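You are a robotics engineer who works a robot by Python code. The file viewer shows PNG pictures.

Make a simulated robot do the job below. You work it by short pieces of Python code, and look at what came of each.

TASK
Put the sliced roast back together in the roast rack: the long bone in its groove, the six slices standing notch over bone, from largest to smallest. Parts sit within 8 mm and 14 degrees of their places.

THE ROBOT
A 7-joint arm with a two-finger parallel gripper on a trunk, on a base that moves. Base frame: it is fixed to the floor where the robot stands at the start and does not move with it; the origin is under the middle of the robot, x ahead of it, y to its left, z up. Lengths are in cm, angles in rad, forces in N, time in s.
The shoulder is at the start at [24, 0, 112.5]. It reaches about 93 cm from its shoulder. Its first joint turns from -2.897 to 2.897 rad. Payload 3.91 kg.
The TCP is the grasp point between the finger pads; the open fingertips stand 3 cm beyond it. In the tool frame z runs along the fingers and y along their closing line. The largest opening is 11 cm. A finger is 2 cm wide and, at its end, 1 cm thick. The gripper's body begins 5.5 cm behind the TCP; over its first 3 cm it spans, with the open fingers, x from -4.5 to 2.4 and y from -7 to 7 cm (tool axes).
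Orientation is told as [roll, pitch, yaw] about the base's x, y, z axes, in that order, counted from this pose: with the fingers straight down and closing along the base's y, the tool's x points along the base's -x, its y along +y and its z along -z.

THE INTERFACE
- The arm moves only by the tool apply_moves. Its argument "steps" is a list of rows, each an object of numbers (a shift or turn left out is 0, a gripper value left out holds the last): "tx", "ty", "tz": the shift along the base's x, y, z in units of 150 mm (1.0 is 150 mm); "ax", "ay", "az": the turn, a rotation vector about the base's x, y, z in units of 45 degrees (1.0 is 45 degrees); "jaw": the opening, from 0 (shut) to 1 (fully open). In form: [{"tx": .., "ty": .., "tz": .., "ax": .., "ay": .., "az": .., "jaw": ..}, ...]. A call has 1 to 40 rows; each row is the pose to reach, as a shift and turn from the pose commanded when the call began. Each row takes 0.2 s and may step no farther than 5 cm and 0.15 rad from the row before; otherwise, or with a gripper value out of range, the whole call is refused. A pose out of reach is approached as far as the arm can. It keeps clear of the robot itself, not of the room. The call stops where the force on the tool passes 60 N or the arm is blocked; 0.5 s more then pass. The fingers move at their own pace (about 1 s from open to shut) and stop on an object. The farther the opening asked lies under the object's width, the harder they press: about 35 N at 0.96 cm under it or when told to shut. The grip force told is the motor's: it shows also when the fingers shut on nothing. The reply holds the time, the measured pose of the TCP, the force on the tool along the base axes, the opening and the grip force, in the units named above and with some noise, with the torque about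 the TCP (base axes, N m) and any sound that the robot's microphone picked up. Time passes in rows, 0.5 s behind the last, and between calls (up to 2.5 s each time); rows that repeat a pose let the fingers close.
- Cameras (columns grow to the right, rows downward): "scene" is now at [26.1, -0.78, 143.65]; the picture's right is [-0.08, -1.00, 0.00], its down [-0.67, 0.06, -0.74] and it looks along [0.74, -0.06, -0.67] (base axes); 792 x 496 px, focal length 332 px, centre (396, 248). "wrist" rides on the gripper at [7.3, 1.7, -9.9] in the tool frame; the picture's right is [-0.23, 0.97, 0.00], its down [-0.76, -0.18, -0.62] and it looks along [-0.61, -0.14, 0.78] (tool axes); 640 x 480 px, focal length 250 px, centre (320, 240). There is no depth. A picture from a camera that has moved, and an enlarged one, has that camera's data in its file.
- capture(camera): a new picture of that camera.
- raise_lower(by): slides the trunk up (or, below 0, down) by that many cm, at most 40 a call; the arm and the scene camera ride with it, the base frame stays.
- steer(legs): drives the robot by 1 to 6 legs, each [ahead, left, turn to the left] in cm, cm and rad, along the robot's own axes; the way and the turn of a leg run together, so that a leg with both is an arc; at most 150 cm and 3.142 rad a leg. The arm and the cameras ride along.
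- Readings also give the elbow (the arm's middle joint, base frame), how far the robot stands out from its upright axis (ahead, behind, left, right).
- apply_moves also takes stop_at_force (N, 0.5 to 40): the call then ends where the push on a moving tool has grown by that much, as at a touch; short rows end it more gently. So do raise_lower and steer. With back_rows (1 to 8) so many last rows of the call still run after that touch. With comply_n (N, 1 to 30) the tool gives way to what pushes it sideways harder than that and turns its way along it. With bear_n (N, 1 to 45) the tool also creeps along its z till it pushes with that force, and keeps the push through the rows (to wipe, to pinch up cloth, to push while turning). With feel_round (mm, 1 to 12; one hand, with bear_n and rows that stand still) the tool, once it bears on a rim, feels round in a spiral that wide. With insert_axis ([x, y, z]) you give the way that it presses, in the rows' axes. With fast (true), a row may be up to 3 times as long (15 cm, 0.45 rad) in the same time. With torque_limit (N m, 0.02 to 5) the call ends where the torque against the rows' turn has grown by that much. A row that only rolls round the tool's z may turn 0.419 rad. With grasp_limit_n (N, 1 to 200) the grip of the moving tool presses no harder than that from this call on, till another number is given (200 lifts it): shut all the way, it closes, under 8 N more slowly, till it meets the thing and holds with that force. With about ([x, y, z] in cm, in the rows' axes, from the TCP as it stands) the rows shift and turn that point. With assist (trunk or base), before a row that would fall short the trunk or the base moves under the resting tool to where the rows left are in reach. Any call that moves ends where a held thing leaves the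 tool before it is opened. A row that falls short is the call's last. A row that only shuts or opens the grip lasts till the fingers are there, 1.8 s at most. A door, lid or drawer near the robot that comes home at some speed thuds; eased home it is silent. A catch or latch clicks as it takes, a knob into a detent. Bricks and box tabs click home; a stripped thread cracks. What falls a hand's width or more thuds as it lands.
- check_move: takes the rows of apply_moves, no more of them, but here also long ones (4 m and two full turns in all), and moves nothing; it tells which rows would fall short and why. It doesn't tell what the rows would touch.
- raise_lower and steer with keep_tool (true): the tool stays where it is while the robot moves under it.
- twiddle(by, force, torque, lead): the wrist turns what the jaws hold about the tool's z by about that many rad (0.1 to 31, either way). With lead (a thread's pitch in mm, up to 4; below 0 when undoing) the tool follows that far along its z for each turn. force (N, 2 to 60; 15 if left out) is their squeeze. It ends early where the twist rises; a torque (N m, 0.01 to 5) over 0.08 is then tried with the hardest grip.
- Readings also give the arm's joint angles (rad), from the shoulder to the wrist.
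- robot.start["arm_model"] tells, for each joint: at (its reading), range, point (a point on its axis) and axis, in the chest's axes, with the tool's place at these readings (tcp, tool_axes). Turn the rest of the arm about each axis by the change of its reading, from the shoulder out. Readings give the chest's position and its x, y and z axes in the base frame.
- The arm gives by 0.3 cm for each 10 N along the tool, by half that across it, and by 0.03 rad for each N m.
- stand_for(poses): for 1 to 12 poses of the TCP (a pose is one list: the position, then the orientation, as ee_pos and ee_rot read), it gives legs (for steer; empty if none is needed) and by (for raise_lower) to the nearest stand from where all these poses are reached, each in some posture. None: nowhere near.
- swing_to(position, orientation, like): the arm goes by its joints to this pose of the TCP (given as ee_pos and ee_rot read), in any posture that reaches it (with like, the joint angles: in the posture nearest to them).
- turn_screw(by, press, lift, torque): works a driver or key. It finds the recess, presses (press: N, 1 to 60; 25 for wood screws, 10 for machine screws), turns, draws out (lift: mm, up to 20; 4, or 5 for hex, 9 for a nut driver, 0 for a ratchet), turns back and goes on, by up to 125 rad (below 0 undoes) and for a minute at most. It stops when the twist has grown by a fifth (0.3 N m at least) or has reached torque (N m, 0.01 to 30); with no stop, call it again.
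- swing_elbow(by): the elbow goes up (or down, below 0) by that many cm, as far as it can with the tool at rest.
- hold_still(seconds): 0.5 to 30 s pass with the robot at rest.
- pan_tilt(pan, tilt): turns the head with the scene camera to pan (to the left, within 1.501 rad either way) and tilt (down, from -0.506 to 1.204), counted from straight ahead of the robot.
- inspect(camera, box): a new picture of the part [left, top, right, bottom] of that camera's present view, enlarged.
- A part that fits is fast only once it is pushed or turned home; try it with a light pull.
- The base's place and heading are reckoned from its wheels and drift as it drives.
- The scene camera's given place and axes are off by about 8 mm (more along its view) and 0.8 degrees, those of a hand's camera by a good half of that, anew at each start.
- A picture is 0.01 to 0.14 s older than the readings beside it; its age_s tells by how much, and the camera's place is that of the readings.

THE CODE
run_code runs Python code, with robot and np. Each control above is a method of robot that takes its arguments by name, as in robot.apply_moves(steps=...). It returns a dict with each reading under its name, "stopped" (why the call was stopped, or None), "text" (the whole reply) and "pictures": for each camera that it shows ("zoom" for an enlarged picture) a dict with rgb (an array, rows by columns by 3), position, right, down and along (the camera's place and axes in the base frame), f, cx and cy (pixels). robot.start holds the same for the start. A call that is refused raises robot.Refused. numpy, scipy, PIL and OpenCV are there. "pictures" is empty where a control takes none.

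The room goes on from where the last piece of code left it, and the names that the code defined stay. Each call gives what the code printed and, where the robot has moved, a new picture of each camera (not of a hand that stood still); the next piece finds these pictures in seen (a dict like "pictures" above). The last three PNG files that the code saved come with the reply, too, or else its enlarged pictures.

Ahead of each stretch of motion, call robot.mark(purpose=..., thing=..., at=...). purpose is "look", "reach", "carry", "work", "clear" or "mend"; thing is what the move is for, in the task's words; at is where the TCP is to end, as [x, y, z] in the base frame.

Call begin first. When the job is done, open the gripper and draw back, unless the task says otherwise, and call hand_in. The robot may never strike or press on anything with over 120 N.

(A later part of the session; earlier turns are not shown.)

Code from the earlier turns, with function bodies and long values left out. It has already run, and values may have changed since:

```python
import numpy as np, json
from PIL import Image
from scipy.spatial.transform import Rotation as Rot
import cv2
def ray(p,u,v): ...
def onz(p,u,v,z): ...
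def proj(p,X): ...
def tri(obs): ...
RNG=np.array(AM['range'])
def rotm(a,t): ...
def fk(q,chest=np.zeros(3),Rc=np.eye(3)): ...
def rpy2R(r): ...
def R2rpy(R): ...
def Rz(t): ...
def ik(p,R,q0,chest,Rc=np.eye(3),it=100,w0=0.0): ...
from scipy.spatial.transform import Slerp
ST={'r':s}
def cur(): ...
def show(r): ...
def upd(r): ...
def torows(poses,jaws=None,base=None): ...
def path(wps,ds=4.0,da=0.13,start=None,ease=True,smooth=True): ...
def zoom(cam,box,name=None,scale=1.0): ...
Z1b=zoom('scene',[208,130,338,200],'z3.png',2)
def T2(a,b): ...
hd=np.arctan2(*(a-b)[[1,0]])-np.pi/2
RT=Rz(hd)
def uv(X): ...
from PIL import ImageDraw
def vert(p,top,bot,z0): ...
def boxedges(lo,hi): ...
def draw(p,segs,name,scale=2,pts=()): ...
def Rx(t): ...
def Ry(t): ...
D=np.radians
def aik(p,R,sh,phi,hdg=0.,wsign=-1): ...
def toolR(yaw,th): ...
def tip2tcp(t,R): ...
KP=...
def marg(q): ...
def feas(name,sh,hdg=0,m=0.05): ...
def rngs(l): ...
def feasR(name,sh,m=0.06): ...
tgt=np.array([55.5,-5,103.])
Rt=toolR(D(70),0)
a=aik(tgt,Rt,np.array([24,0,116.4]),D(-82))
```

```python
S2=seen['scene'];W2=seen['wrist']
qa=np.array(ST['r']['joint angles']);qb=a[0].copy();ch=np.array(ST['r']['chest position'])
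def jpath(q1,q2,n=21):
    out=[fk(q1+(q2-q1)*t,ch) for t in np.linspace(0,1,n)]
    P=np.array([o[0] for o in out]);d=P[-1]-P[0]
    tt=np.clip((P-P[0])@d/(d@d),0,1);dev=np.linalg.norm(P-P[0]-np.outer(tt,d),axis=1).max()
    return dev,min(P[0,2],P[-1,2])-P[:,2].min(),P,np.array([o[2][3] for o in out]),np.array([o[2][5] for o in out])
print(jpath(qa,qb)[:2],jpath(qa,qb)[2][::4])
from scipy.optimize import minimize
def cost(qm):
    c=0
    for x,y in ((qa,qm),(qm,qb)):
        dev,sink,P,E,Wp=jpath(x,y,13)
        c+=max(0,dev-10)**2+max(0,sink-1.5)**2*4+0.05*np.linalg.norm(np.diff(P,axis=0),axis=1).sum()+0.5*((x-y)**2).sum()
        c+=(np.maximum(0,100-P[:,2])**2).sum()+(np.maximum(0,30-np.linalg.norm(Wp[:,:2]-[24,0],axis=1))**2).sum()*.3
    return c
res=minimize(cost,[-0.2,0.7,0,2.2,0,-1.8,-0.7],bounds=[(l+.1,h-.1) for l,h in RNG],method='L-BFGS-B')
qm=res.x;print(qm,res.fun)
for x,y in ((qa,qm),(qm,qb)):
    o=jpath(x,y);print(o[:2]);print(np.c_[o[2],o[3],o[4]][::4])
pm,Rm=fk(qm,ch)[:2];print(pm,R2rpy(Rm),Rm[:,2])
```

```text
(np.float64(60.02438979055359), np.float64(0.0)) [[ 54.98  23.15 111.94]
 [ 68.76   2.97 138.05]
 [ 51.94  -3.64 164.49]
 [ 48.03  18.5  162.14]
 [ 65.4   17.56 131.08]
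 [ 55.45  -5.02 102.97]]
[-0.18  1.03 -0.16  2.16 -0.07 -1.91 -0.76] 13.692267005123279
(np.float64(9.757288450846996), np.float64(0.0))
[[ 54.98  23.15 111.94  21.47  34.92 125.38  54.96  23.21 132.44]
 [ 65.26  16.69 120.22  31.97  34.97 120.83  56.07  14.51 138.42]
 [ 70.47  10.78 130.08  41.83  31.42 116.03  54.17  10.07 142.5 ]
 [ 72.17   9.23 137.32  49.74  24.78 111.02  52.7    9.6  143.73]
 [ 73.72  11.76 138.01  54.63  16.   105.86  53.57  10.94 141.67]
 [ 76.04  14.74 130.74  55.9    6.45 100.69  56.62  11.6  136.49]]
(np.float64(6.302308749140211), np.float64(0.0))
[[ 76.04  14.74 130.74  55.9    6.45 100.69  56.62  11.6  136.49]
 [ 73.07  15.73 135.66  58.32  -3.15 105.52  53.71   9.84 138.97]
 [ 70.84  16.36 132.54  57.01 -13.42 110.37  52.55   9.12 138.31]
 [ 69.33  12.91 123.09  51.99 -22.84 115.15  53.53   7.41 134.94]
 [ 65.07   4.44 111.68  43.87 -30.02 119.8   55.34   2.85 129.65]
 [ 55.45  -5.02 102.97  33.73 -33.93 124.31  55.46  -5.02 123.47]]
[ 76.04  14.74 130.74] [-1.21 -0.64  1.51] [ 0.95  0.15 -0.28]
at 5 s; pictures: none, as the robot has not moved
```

```python
try:
    r=upd(robot.swing_to(position=[float(x) for x in pm],orientation=[float(x) for x in R2rpy(Rm)],like=[float(x) for x in qm]))
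    if r['stopped'] is None and np.abs(np.array(r['joint angles'])-qm).max()<0.6:
        r=upd(robot.swing_to(position=list(tgt),orientation=[0,0,float(D(70))],like=[float(x) for x in qb]))
except robot.Refused as e: print('refused',e)
```

```text
{'stopped': None, 'clock': 11.4, 'ee_pos': [76.15, 14.68, 130.85], 'ee_rot': [-1.211, -0.641, 1.508], 'wrist_force': [-0.1, -0.2, -0.2], 'moment': [0.0, -0.02, 0.0], 'opening': 5.01, 'gripper_force': 0.0, 'joint angles': [0.883, 1.984, -1.175, 2.164, 0.885, -1.262, 0.503], 'elbow': [47.06, -22.93, 132.25], 'robot x, y, heading': [-0.01, -0.02, -0.0], 'chest position': [14.11, 0.04, 116.43]}
at 11 s; pictures: scene, wrist
```

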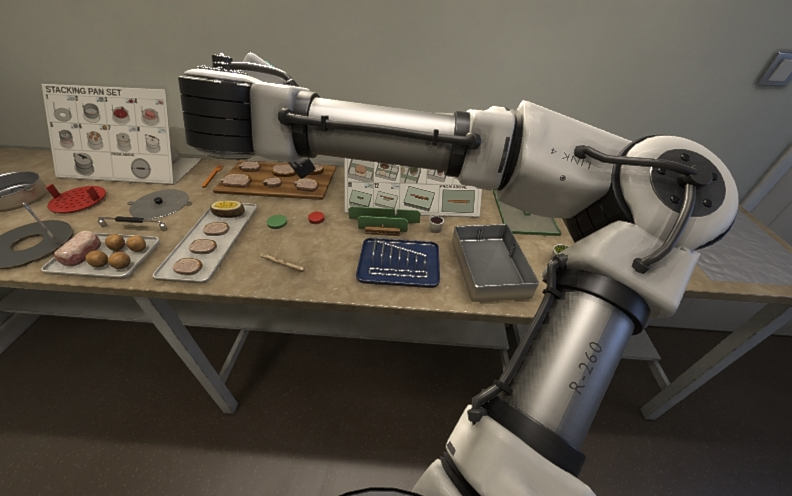

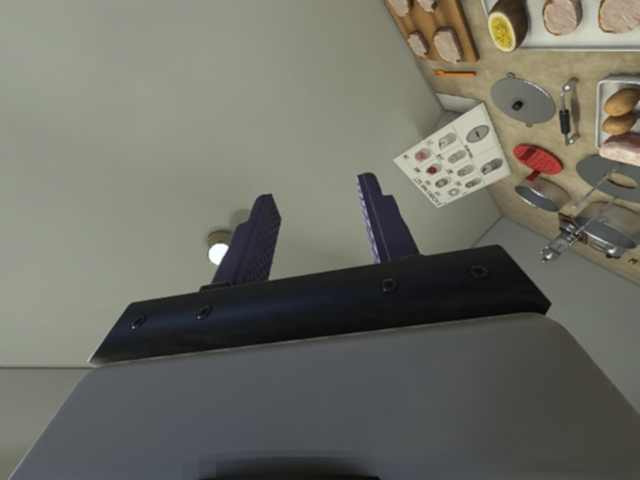

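```python
S3=seen['scene'];W3=seen['wrist']
d=RT@np.array([31,44,0.]);leg=Rz(-hd/2)@d/np.sinc(hd/2/np.pi)
tcp_end=d+RT@np.array(ST['r']['ee_pos'])
print(d,leg,tcp_end)
robot.mark(purpose='reach',thing='long bone',at=[float(x) for x in tcp_end])
r=upd(robot.steer(legs=[[float(leg[0]),float(leg[1]),float(hd)]]))
print(r['text'])
```

```text
[38.27 37.85  0.  ] [34.82 41.14  0.  ] [115.82  38.87 130.85]
{'stopped': None, 'clock': 15.4, 'ee_pos': [116.39, 40.18, 130.72], 'ee_rot': [-1.211, -0.643, 1.324], 'wrist_force': [0.5, -0.3, 0.5], 'moment': [0.03, 0.01, 0.02], 'opening': 5.01, 'gripper_force': 0.1, 'joint angles': [0.883, 1.983, -1.175, 2.164, 0.885, -1.262, 0.503], 'elbow': [80.82, 8.46, 132.26], 'robot x, y, heading': [39.32, 39.78, -0.179], 'chest position': [52.63, 37.12, 116.56]}
clock: 15.4
ee_pos: [116.39, 40.18, 130.72]
ee_rot: [-1.211, -0.643, 1.324]
wrist_force: [0.5, -0.3, 0.5]
moment: [0.03, 0.01, 0.02]
opening: 5.01
gripper_force: 0.1
joint angles: [0.883, 1.983, -1.175, 2.164, 0.885, -1.262, 0.503]
elbow: [80.82, 8.46, 132.26]
trunk travel left (down, up): [-68.0, 0.2]
robot x, y, heading: [39.32, 39.78, -0.179]
stands out: [80.1, 34.0, 34.0, 34.0]
chest position: [52.63, 37.12, 116.56]
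chest axes: [[0.9831, -0.183, 0.0], [0.183, 0.9831, 0.0003], [0.0, -0.0004, 1.0]]
head pan, tilt: [-0.086, 0.735]
at 15 s; pictures: scene, wrist
```

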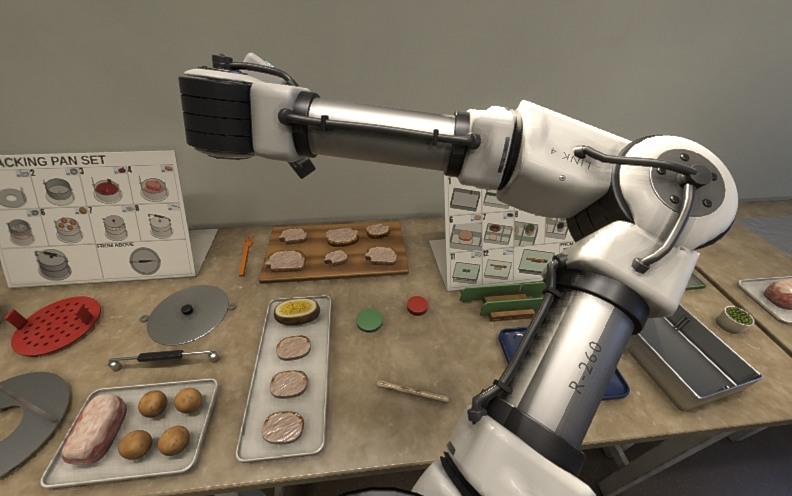

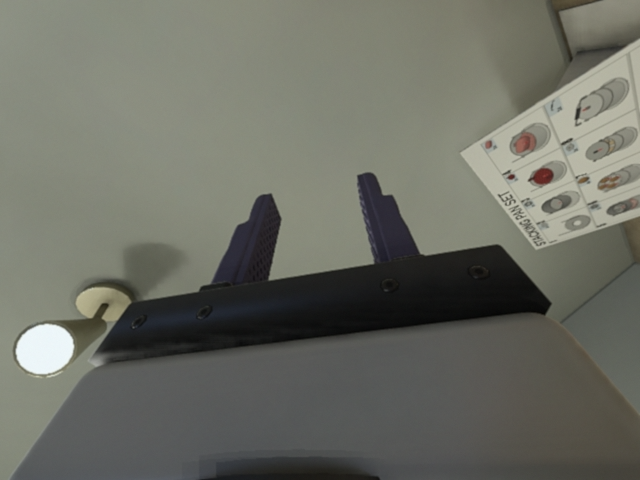

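```python
S4=seen['scene']
Z4b=zoom('scene',[255,205,415,305],'z1.png',2)
Z4o=zoom('scene',[350,350,480,430],'z2.png',2)
print({a:b for a,b in S4.items() if a!='rgb'})
```

```text
{'position': array([ 64.39,  34.11, 147.63]), 'right': array([-0.27, -0.96, -0.  ]), 'down': array([-0.65,  0.18, -0.74]), 'along': array([ 0.72, -0.2 , -0.67]), 'f': 331.7, 'cx': 396.0, 'cy': 248.0, 'age_s': 0.052}
at 15 s; pictures: z1.png, z2.png
```

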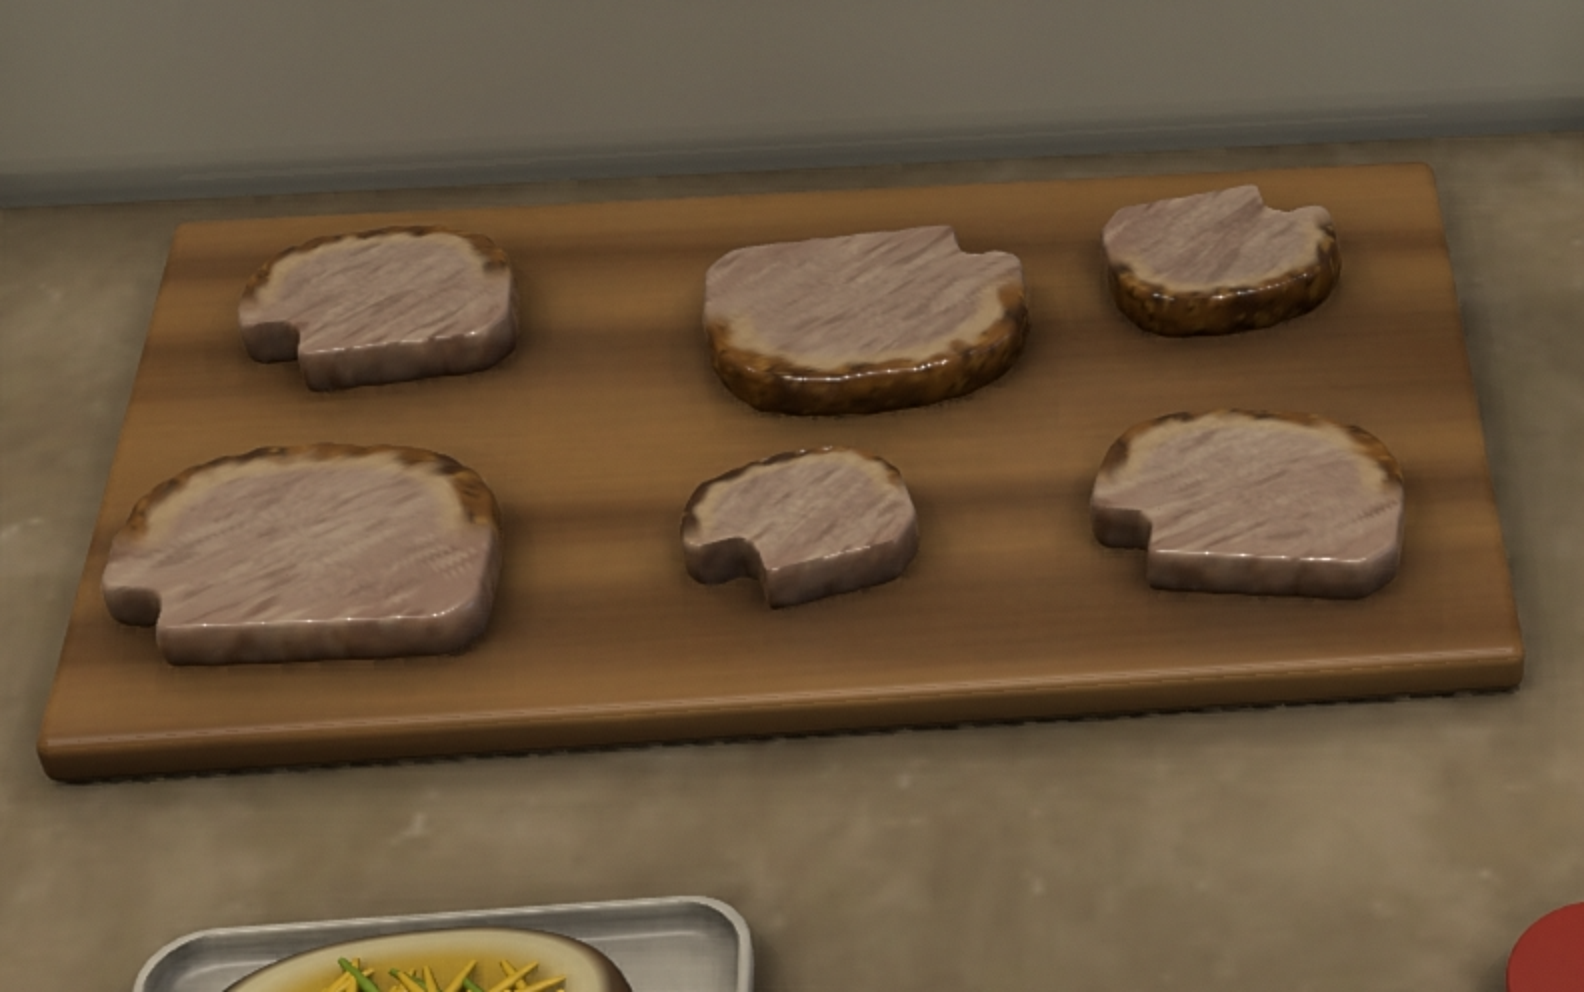

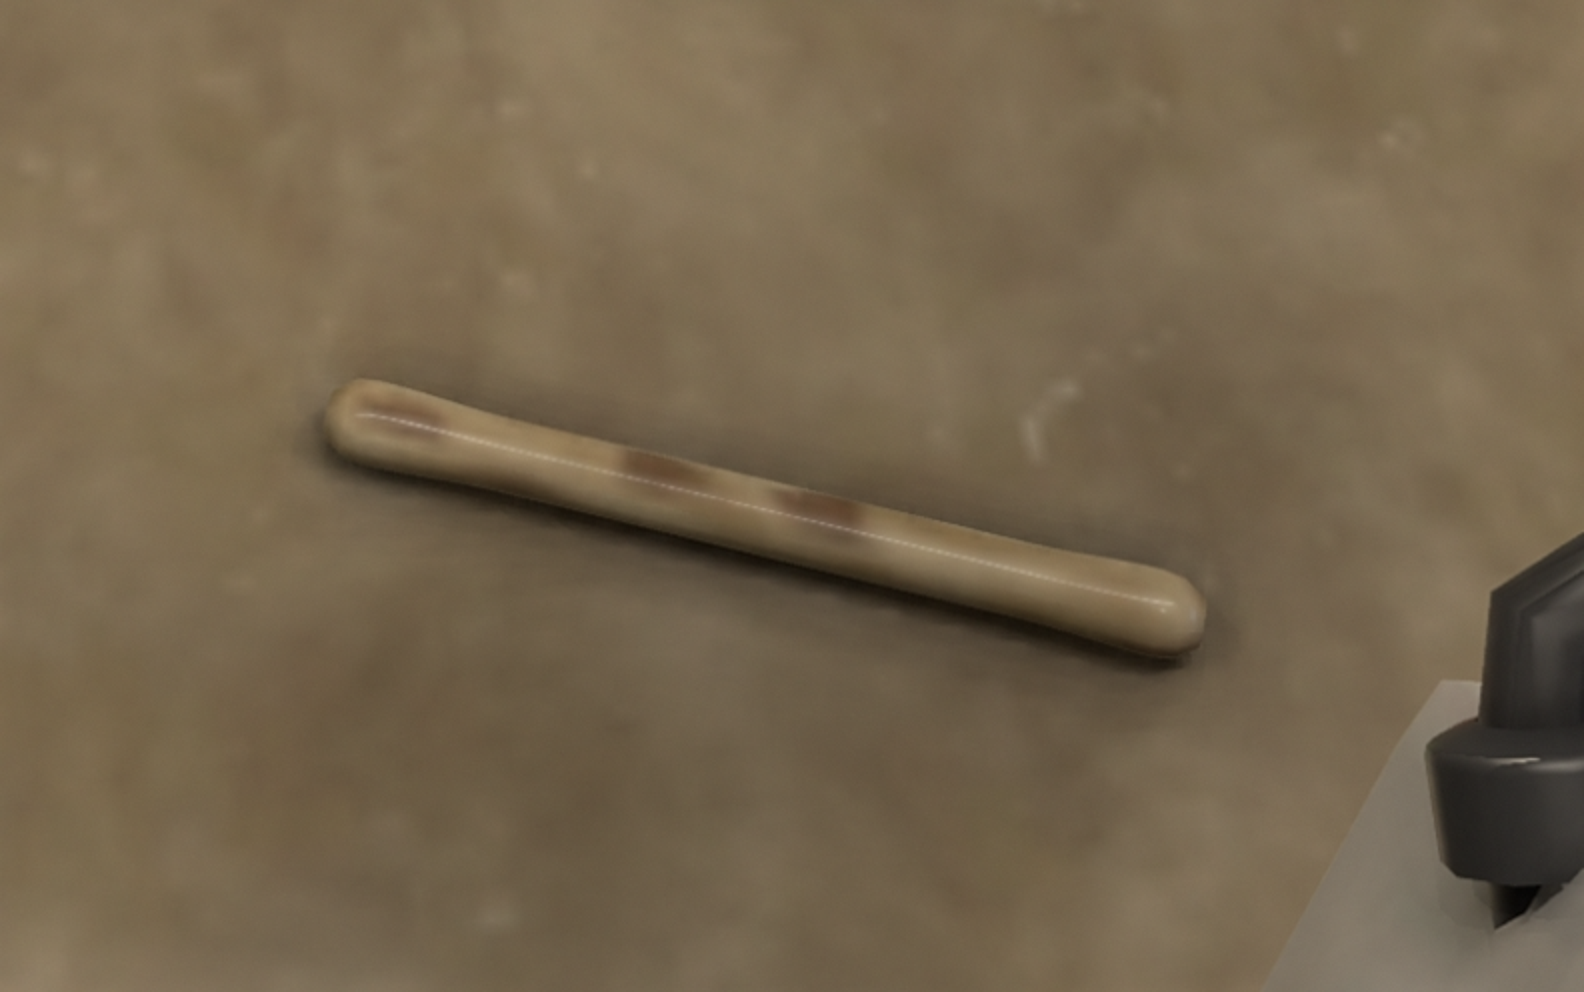

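```python
for nm,a,b in [('board FL top',(8,668),(38,745)),('board FR top',(1382,745),(1522,650)),('board FR bot',(1385,788),(1520,686)),('board BR top',(1543,385),(1430,165)),('FL flat',(132,582),(160,628)),('FR flat',(1050,617),(1148,551)),('BM flat',(1022,370),(950,227)),('FR flat bot',(1052,662),(1148,587))]:
    X,e=tri([(Z1b,a[0]/2,a[1]/2),(Z4b,b[0]/2,b[1]/2)]);print(nm,uv(X),np.round(e,2))
def topdown(p,u0,u1,v0,v1,z,res=0.03,name=None,grid=True):
    nu=int((u1-u0)/res);nv=int((v1-v0)/res)
    U,V=np.meshgrid(u1-np.arange(nu)*res,v1-np.arange(nv)*res,indexing='ij')
    X=np.stack([U,V,np.full_like(U,z)],-1).reshape(-1,3)@RT.T
    q=proj(p,X).astype(np.float32).reshape(nu,nv,2)-0.5
    im=cv2.remap(p['rgb'],q[...,0],q[...,1],cv2.INTER_CUBIC)
    I=Image.fromarray(im)
    if grid:
        d=ImageDraw.Draw(I)
        for u in range(int(np.ceil(u0)),int(u1)+1):
            for v in range(int(np.ceil(v0)),int(v1)+1):
                x=(v1-v)/res;y=(u1-u)/res;d.ellipse([x-1,y-1,x+1,y+1],fill='cyan')
            d.text((2,(u1-u)/res-5),str(u),fill='white')
        for v in range(int(np.ceil(v0)),int(v1)+1): d.text(((v1-v)/res-6,2),str(v),fill='white')
    if name:I.save(name)
    return I
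topdown(Z4b,112,138,33,76,90,name='z1.png')
for z in (86.6,87.6):
    A=uv(onz(Z4o,365/2,421/2,z));B=uv(onz(Z4o,1163/2,611/2,z));print(A,B,(A+B)/2,np.linalg.norm(A-B),np.degrees(np.arctan2(*(A-B)[[1,0]])))
```

```text
board FL top [114.56  72.99  88.1 ] [0.02 0.02]
board FR top [115.63  36.26  87.01] [0.16 0.16]
board FR bot [115.47  36.31  85.81] [0.14 0.14]
board BR top [135.92  36.63  87.13] [0.13 0.13]
FL flat [116.84  70.15  89.55] [0.01 0.01]
FR flat [118.2   45.67  88.87] [0.14 0.14]
BM flat [131.71  50.85  89.09] [0.09 0.09]
FR flat bot [118.02  45.77  87.68] [0.07 0.07]
[86.84 45.28 86.6 ] [82.83 33.55 86.6 ] [84.84 39.41 86.6 ] 12.395741641815038 71.10859839225823
[86.36 45.27 87.6 ] [82.41 33.73 87.6 ] [84.39 39.5  87.6 ] 12.192632652108092 71.10859839225817
at 15 s; pictures: z1.png
```

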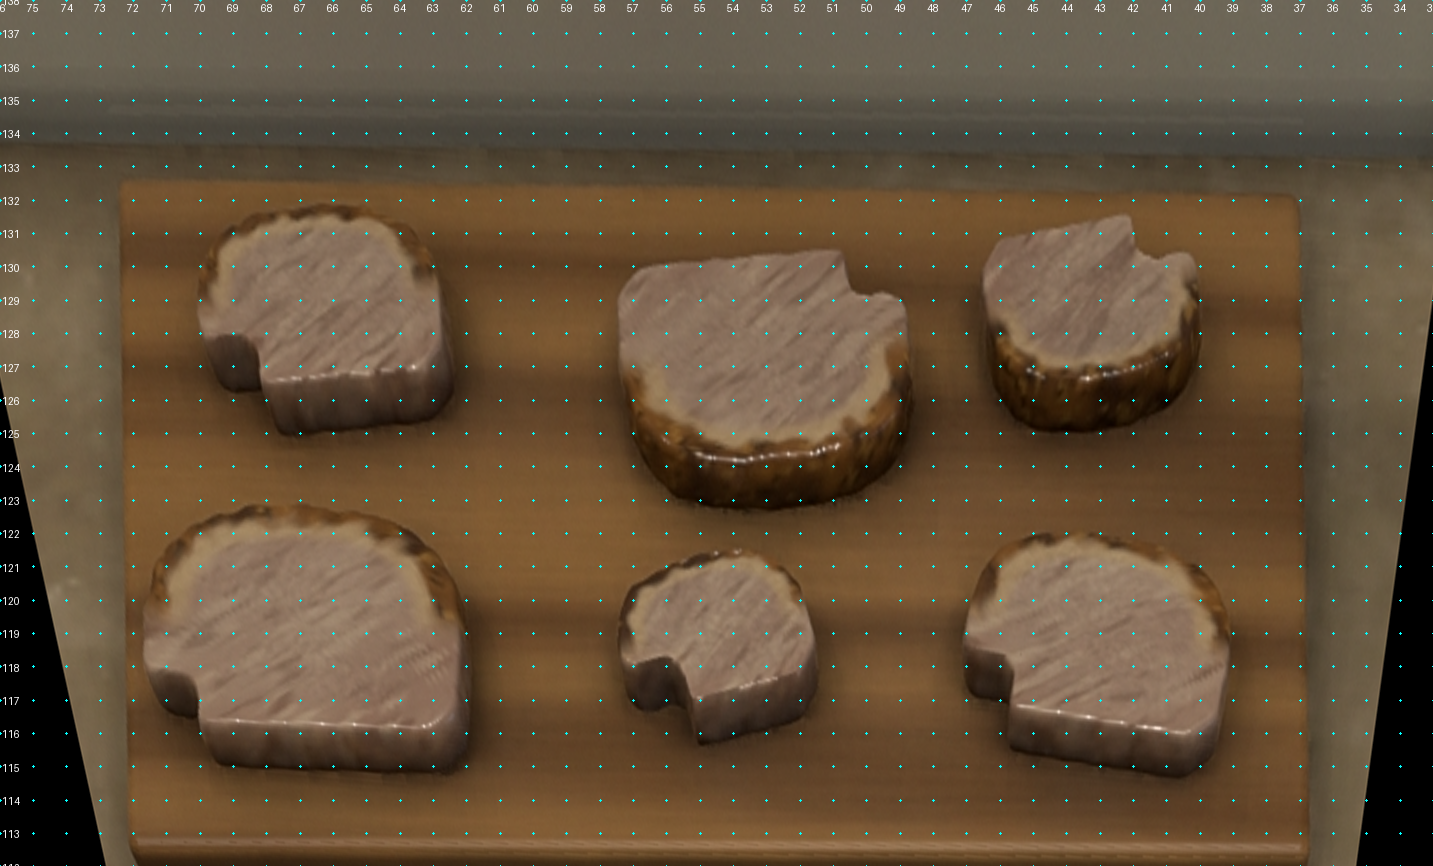

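```python
def B(p,R): return RT@np.array(p,float),RT@R
def curuv():
    p,R=cur();return RT.T@p,RT.T@R
def viaw(w,R): return (np.array(w,float)+20.5*R[:,2],R)
def mark(purpose,thing,p): robot.mark(purpose=purpose,thing=thing,at=[round(float(x),1) for x in RT@np.array(p,float)])
def wpath(a,b,n=6):
    """waypoints that move the wrist centre straight"""
    wa=a[0]-20.5*a[1][:,2];wb=np.array(b[0])-20.5*b[1][:,2]
    sl=Slerp([0,1],Rot.from_matrix([a[1],b[1]]))
    return [viaw(wa+(wb-wa)*t,sl(t).as_matrix()) for t in np.linspace(0,1,n+1)[1:]]
def plan(wps,**k): return path([B(*w) for w in wps],**k)
def chk(ps,**k):
    r=robot.check_move(steps=torows(ps,**k));print(len(ps),r['text']);return r['text'].startswith('every row')
VIEWS=[]
def grab(tag,cams=('wrist','scene')):
    r=ST['r'];out={}
    for c in cams:
        rr=robot.capture(camera=c);p=rr['pictures'][c]
        out[c]=p
    VIEWS.append(dict(tag=tag,ee=np.array(r['ee_pos']),rot=np.array(r['ee_rot']),opening=r['opening'],q=r['joint angles'],chest=r['chest position'],**out))
    return VIEWS[-1]
goal=(np.array([85.2,39.5,105.]),toolR(D(71),0))
wps=wpath(curuv(),goal)
for w in wps: print(w[0])
ps=plan(wps,ds=4.5,da=0.14)
if chk(ps):
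    mark('reach','long bone',goal[0])
    r=upd(robot.apply_moves(steps=torows(ps,jaws=list(np.linspace(0.45,0.4,len(ps))))))
    v=grab('bone_hover')
    print(robot.capture(camera='wrist').keys())
```

```text
[105.3   57.23 124.85]
[102.32  54.14 119.42]
[ 98.66  50.8  114.6 ]
[ 94.47  47.22 110.52]
[ 89.92  43.44 107.3 ]
[ 85.2  39.5 105. ]
11 every row is in reach
{'stopped': None, 'clock': 18.3, 'ee_pos': [91.05, 23.67, 105.19], 'ee_rot': [-0.004, -0.004, 1.062], 'wrist_force': [0.4, 0.5, -0.1], 'moment': [0.01, 0.0, -0.02], 'opening': 4.39, 'gripper_force': 0.0, 'joint angles': [1.431, 1.696, -1.306, 2.417, 1.85, -1.644, -0.23], 'elbow': [64.23, -0.53, 121.88], 'robot x, y, heading': [39.35, 39.8, -0.179], 'chest position': [52.66, 37.17, 116.61]}
dict_keys(['stopped', 'text', 'taken', 'pictures'])
at 18 s; pictures: scene, wrist
```

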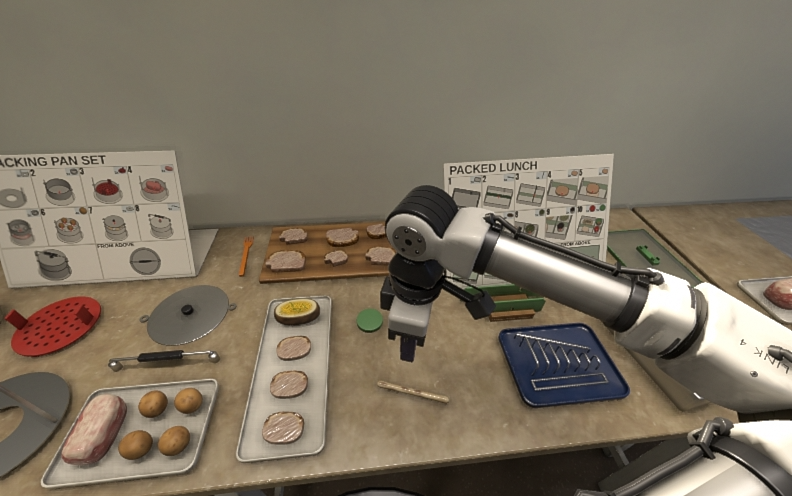

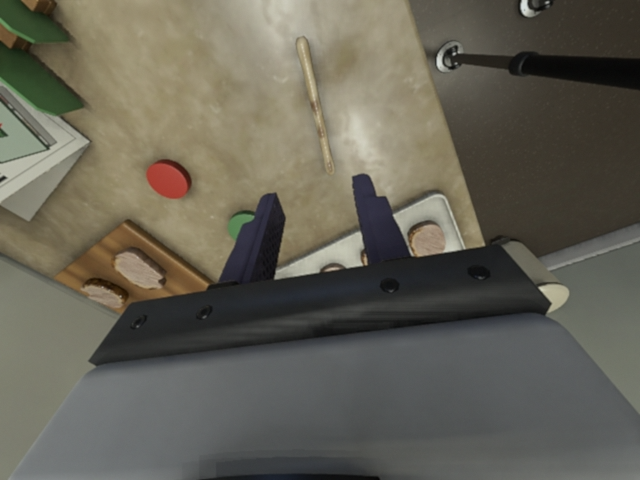

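```python
np.set_printoptions(precision=3)
for i in range(3):
    rr=robot.capture(camera='wrist');p=rr['pictures']['wrist'];print(p['position'],p['along'],p['right'],rr['taken'])
    rr=robot.capture(camera='scene');p=rr['pictures']['scene'];print('   ',p['position'],p['along'])
print(rr['text'])
Z5r=zoom('scene',[495,315,635,410],'z1.png',2)
Z5f=zoom('scene',[345,325,475,410],'z2.png',2)
Z5w=zoom('wrist',[190,20,450,260],'z3.png',2)
```

```text
[ 85.9   18.13 115.09] [ 0.425  0.46  -0.78 ] [-0.738  0.674 -0.005] 
    [ 64.42  34.17 147.68] [ 0.716 -0.197 -0.67 ]
[ 85.9   18.13 115.09] [ 0.425  0.46  -0.78 ] [-0.738  0.674 -0.005] 
    [ 64.42  34.17 147.68] [ 0.716 -0.197 -0.67 ]
[ 85.9   18.13 115.09] [ 0.425  0.46  -0.78 ] [-0.738  0.674 -0.005] 
    [ 64.42  34.17 147.68] [ 0.716 -0.197 -0.67 ]
taken
at 18 s; pictures: z1.png, z2.png, z3.png
```

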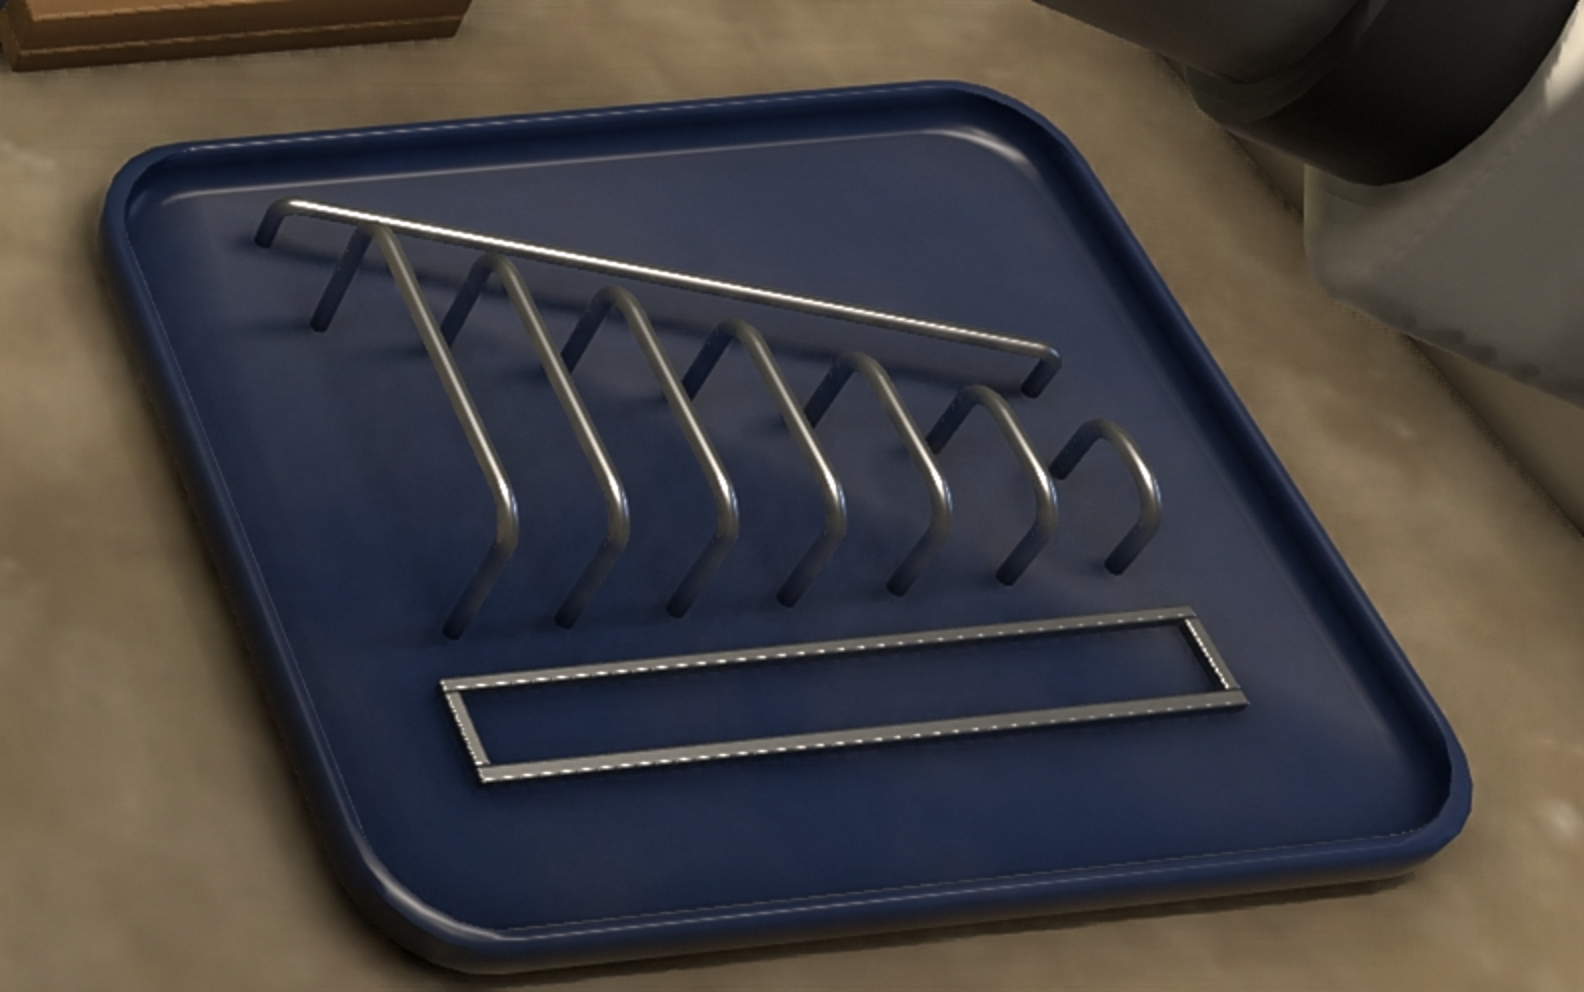

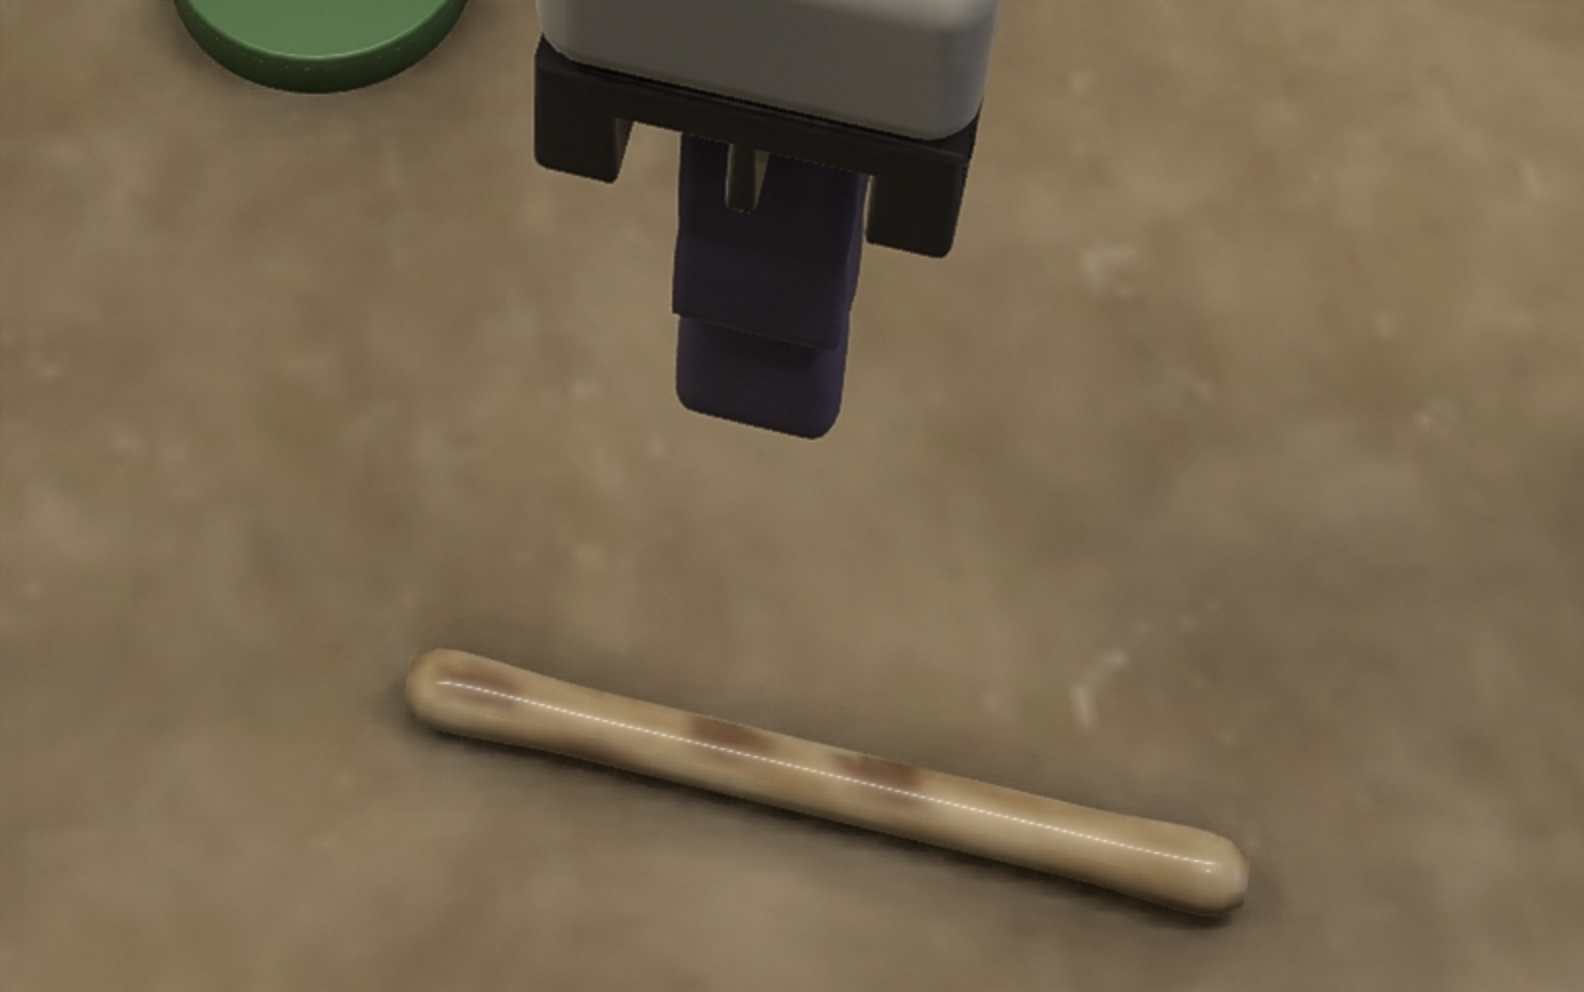

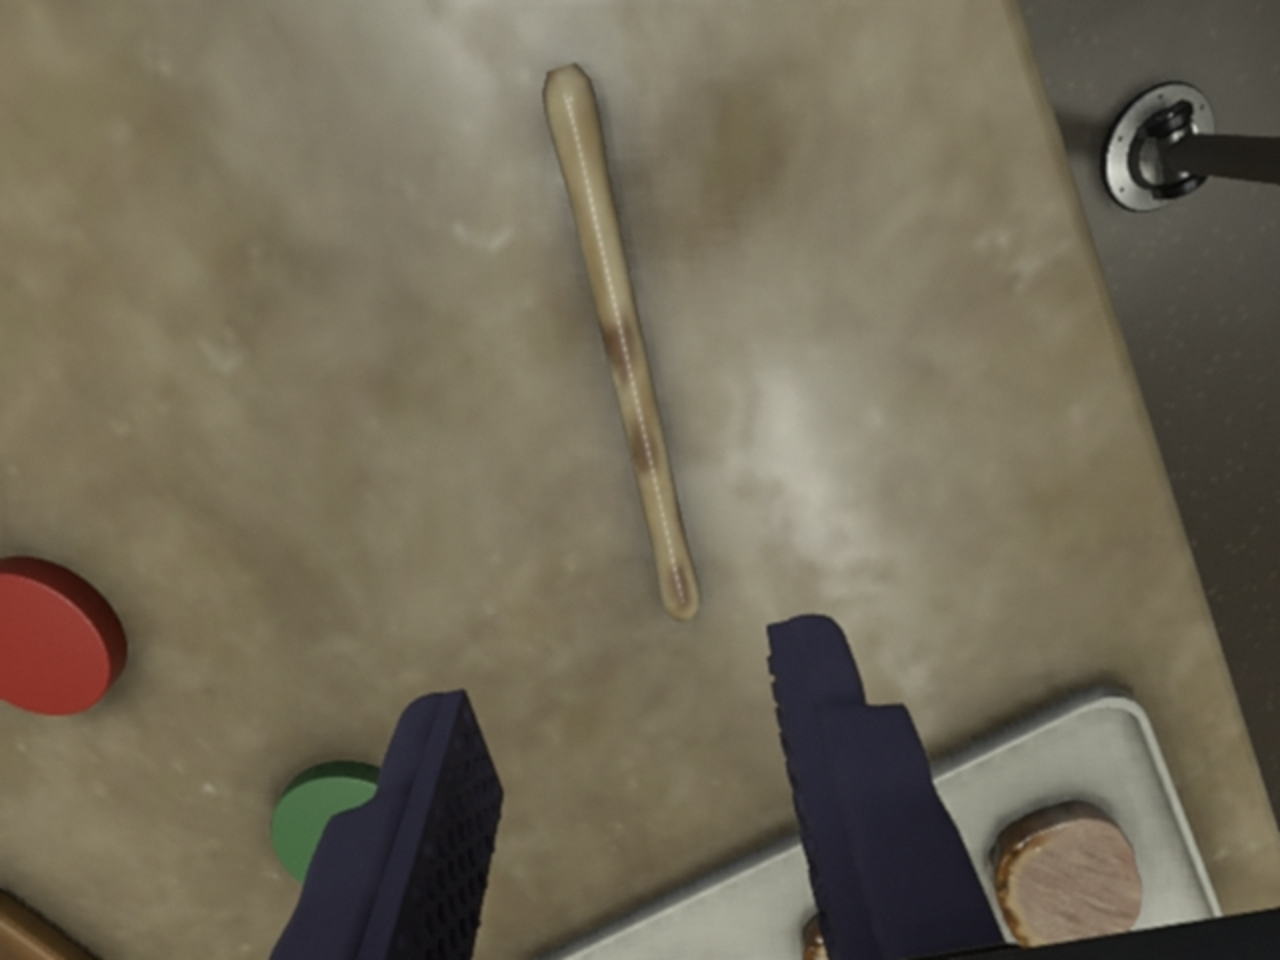

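```python
p0,R0=cur()
print(proj(Z5w,[p0+R0@np.array(x) for x in [(1,-2.2,3),(-1,-2.2,3),(1,2.2,3)]])*2)
print(proj(Z5f,[p0+R0@np.array(x) for x in [(1,2.2,3),(-1,2.2,3),(1,3.2,3),(-1,3.2,3)]])*2)
for a,b in [((447,690),(680,595)),((1205,871),(569,95)),((1083,705),(480,240)),((1120,657),(457,228))]:
    X,e=tri([(Z5f,a[0]/2,a[1]/2),(Z5w,b[0]/2,b[1]/2)]);print(uv(X),e)
V0=VIEWS[-1]
def hires(cam,boxes): return [zoom(cam,b) for b in boxes]
WBOX=[[0,0,320,240],[320,0,640,240],[160,0,480,240]]
V0['wz']=hires('wrist',WBOX)
V0['sz']=hires('scene',[[320,280,520,405],[320,345,520,470],[470,330,670,455]])
a=topdown(V0['wz'][2],72,112,22,58,86.5,res=0.05);b=topdown(V0['sz'][1],72,112,22,58,86.5,res=0.05)
I=Image.new('RGB',(a.width*2,a.height));I.paste(a,(0,0));I.paste(b,(a.width,0));I.save('z1.png')
```

```text
[[475.633 705.17 ]
 [517.448 815.566]
 [776.69  640.627]]
[[899.429 365.909]
 [747.772 332.175]
 [884.681 435.894]
 [730.927 401.179]]
[87.727 45.003 83.935] [np.float64(0.4189140280572436), np.float64(0.4189140280572567)]
[83.306 32.791 84.93 ] [np.float64(0.5460793202837283), np.float64(0.5460793202837219)]
[87.413 33.916 82.17 ] [np.float64(0.4676539397416128), np.float64(0.46765393974159797)]
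[87.502 33.365 83.647] [np.float64(0.4778132104293336), np.float64(0.477813210429371)]
at 18 s; pictures: z1.png
```

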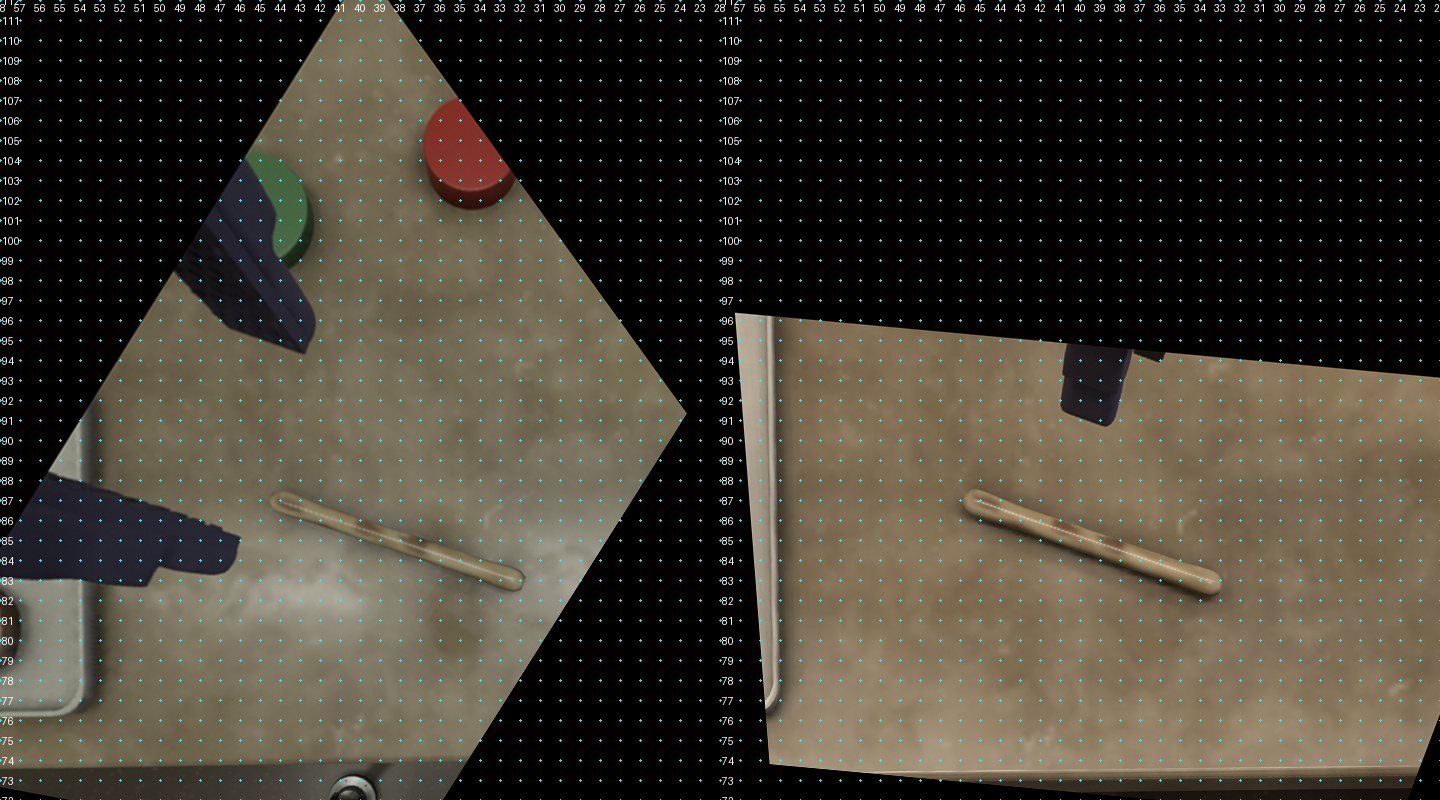

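```python
goal=(np.array([84.9,38.7,96.]),toolR(D(71),0))
ps=plan([goal],ds=3.5)
mark('reach','long bone',goal[0])
r=upd(robot.apply_moves(steps=torows(ps,jaws=[0.36]*len(ps))))
V1=grab('bone_low');V1['wz']=hires('wrist',WBOX);V1['sz']=hires('scene',[[320,280,520,405],[320,345,520,470],[470,330,670,455]])
Z6f=zoom('scene',[345,340,475,425],'z2.png',2)
Z6w=zoom('wrist',[190,20,450,260],'z3.png',2)
```

```text
{'stopped': None, 'clock': 19.5, 'ee_pos': [90.26, 23.21, 96.03], 'ee_rot': [0.008, -0.002, 1.062], 'wrist_force': [-0.3, 0.1, 0.1], 'moment': [0.01, 0.01, -0.01], 'opening': 4.0, 'gripper_force': 0.1, 'joint angles': [1.461, 1.581, -1.585, 2.468, 1.573, -1.555, -0.239], 'elbow': [63.24, -0.75, 117.11], 'robot x, y, heading': [39.35, 39.8, -0.179], 'chest position': [52.78, 37.1, 116.89]}
at 19 s; pictures: scene, wrist, z2.png, z3.png
```

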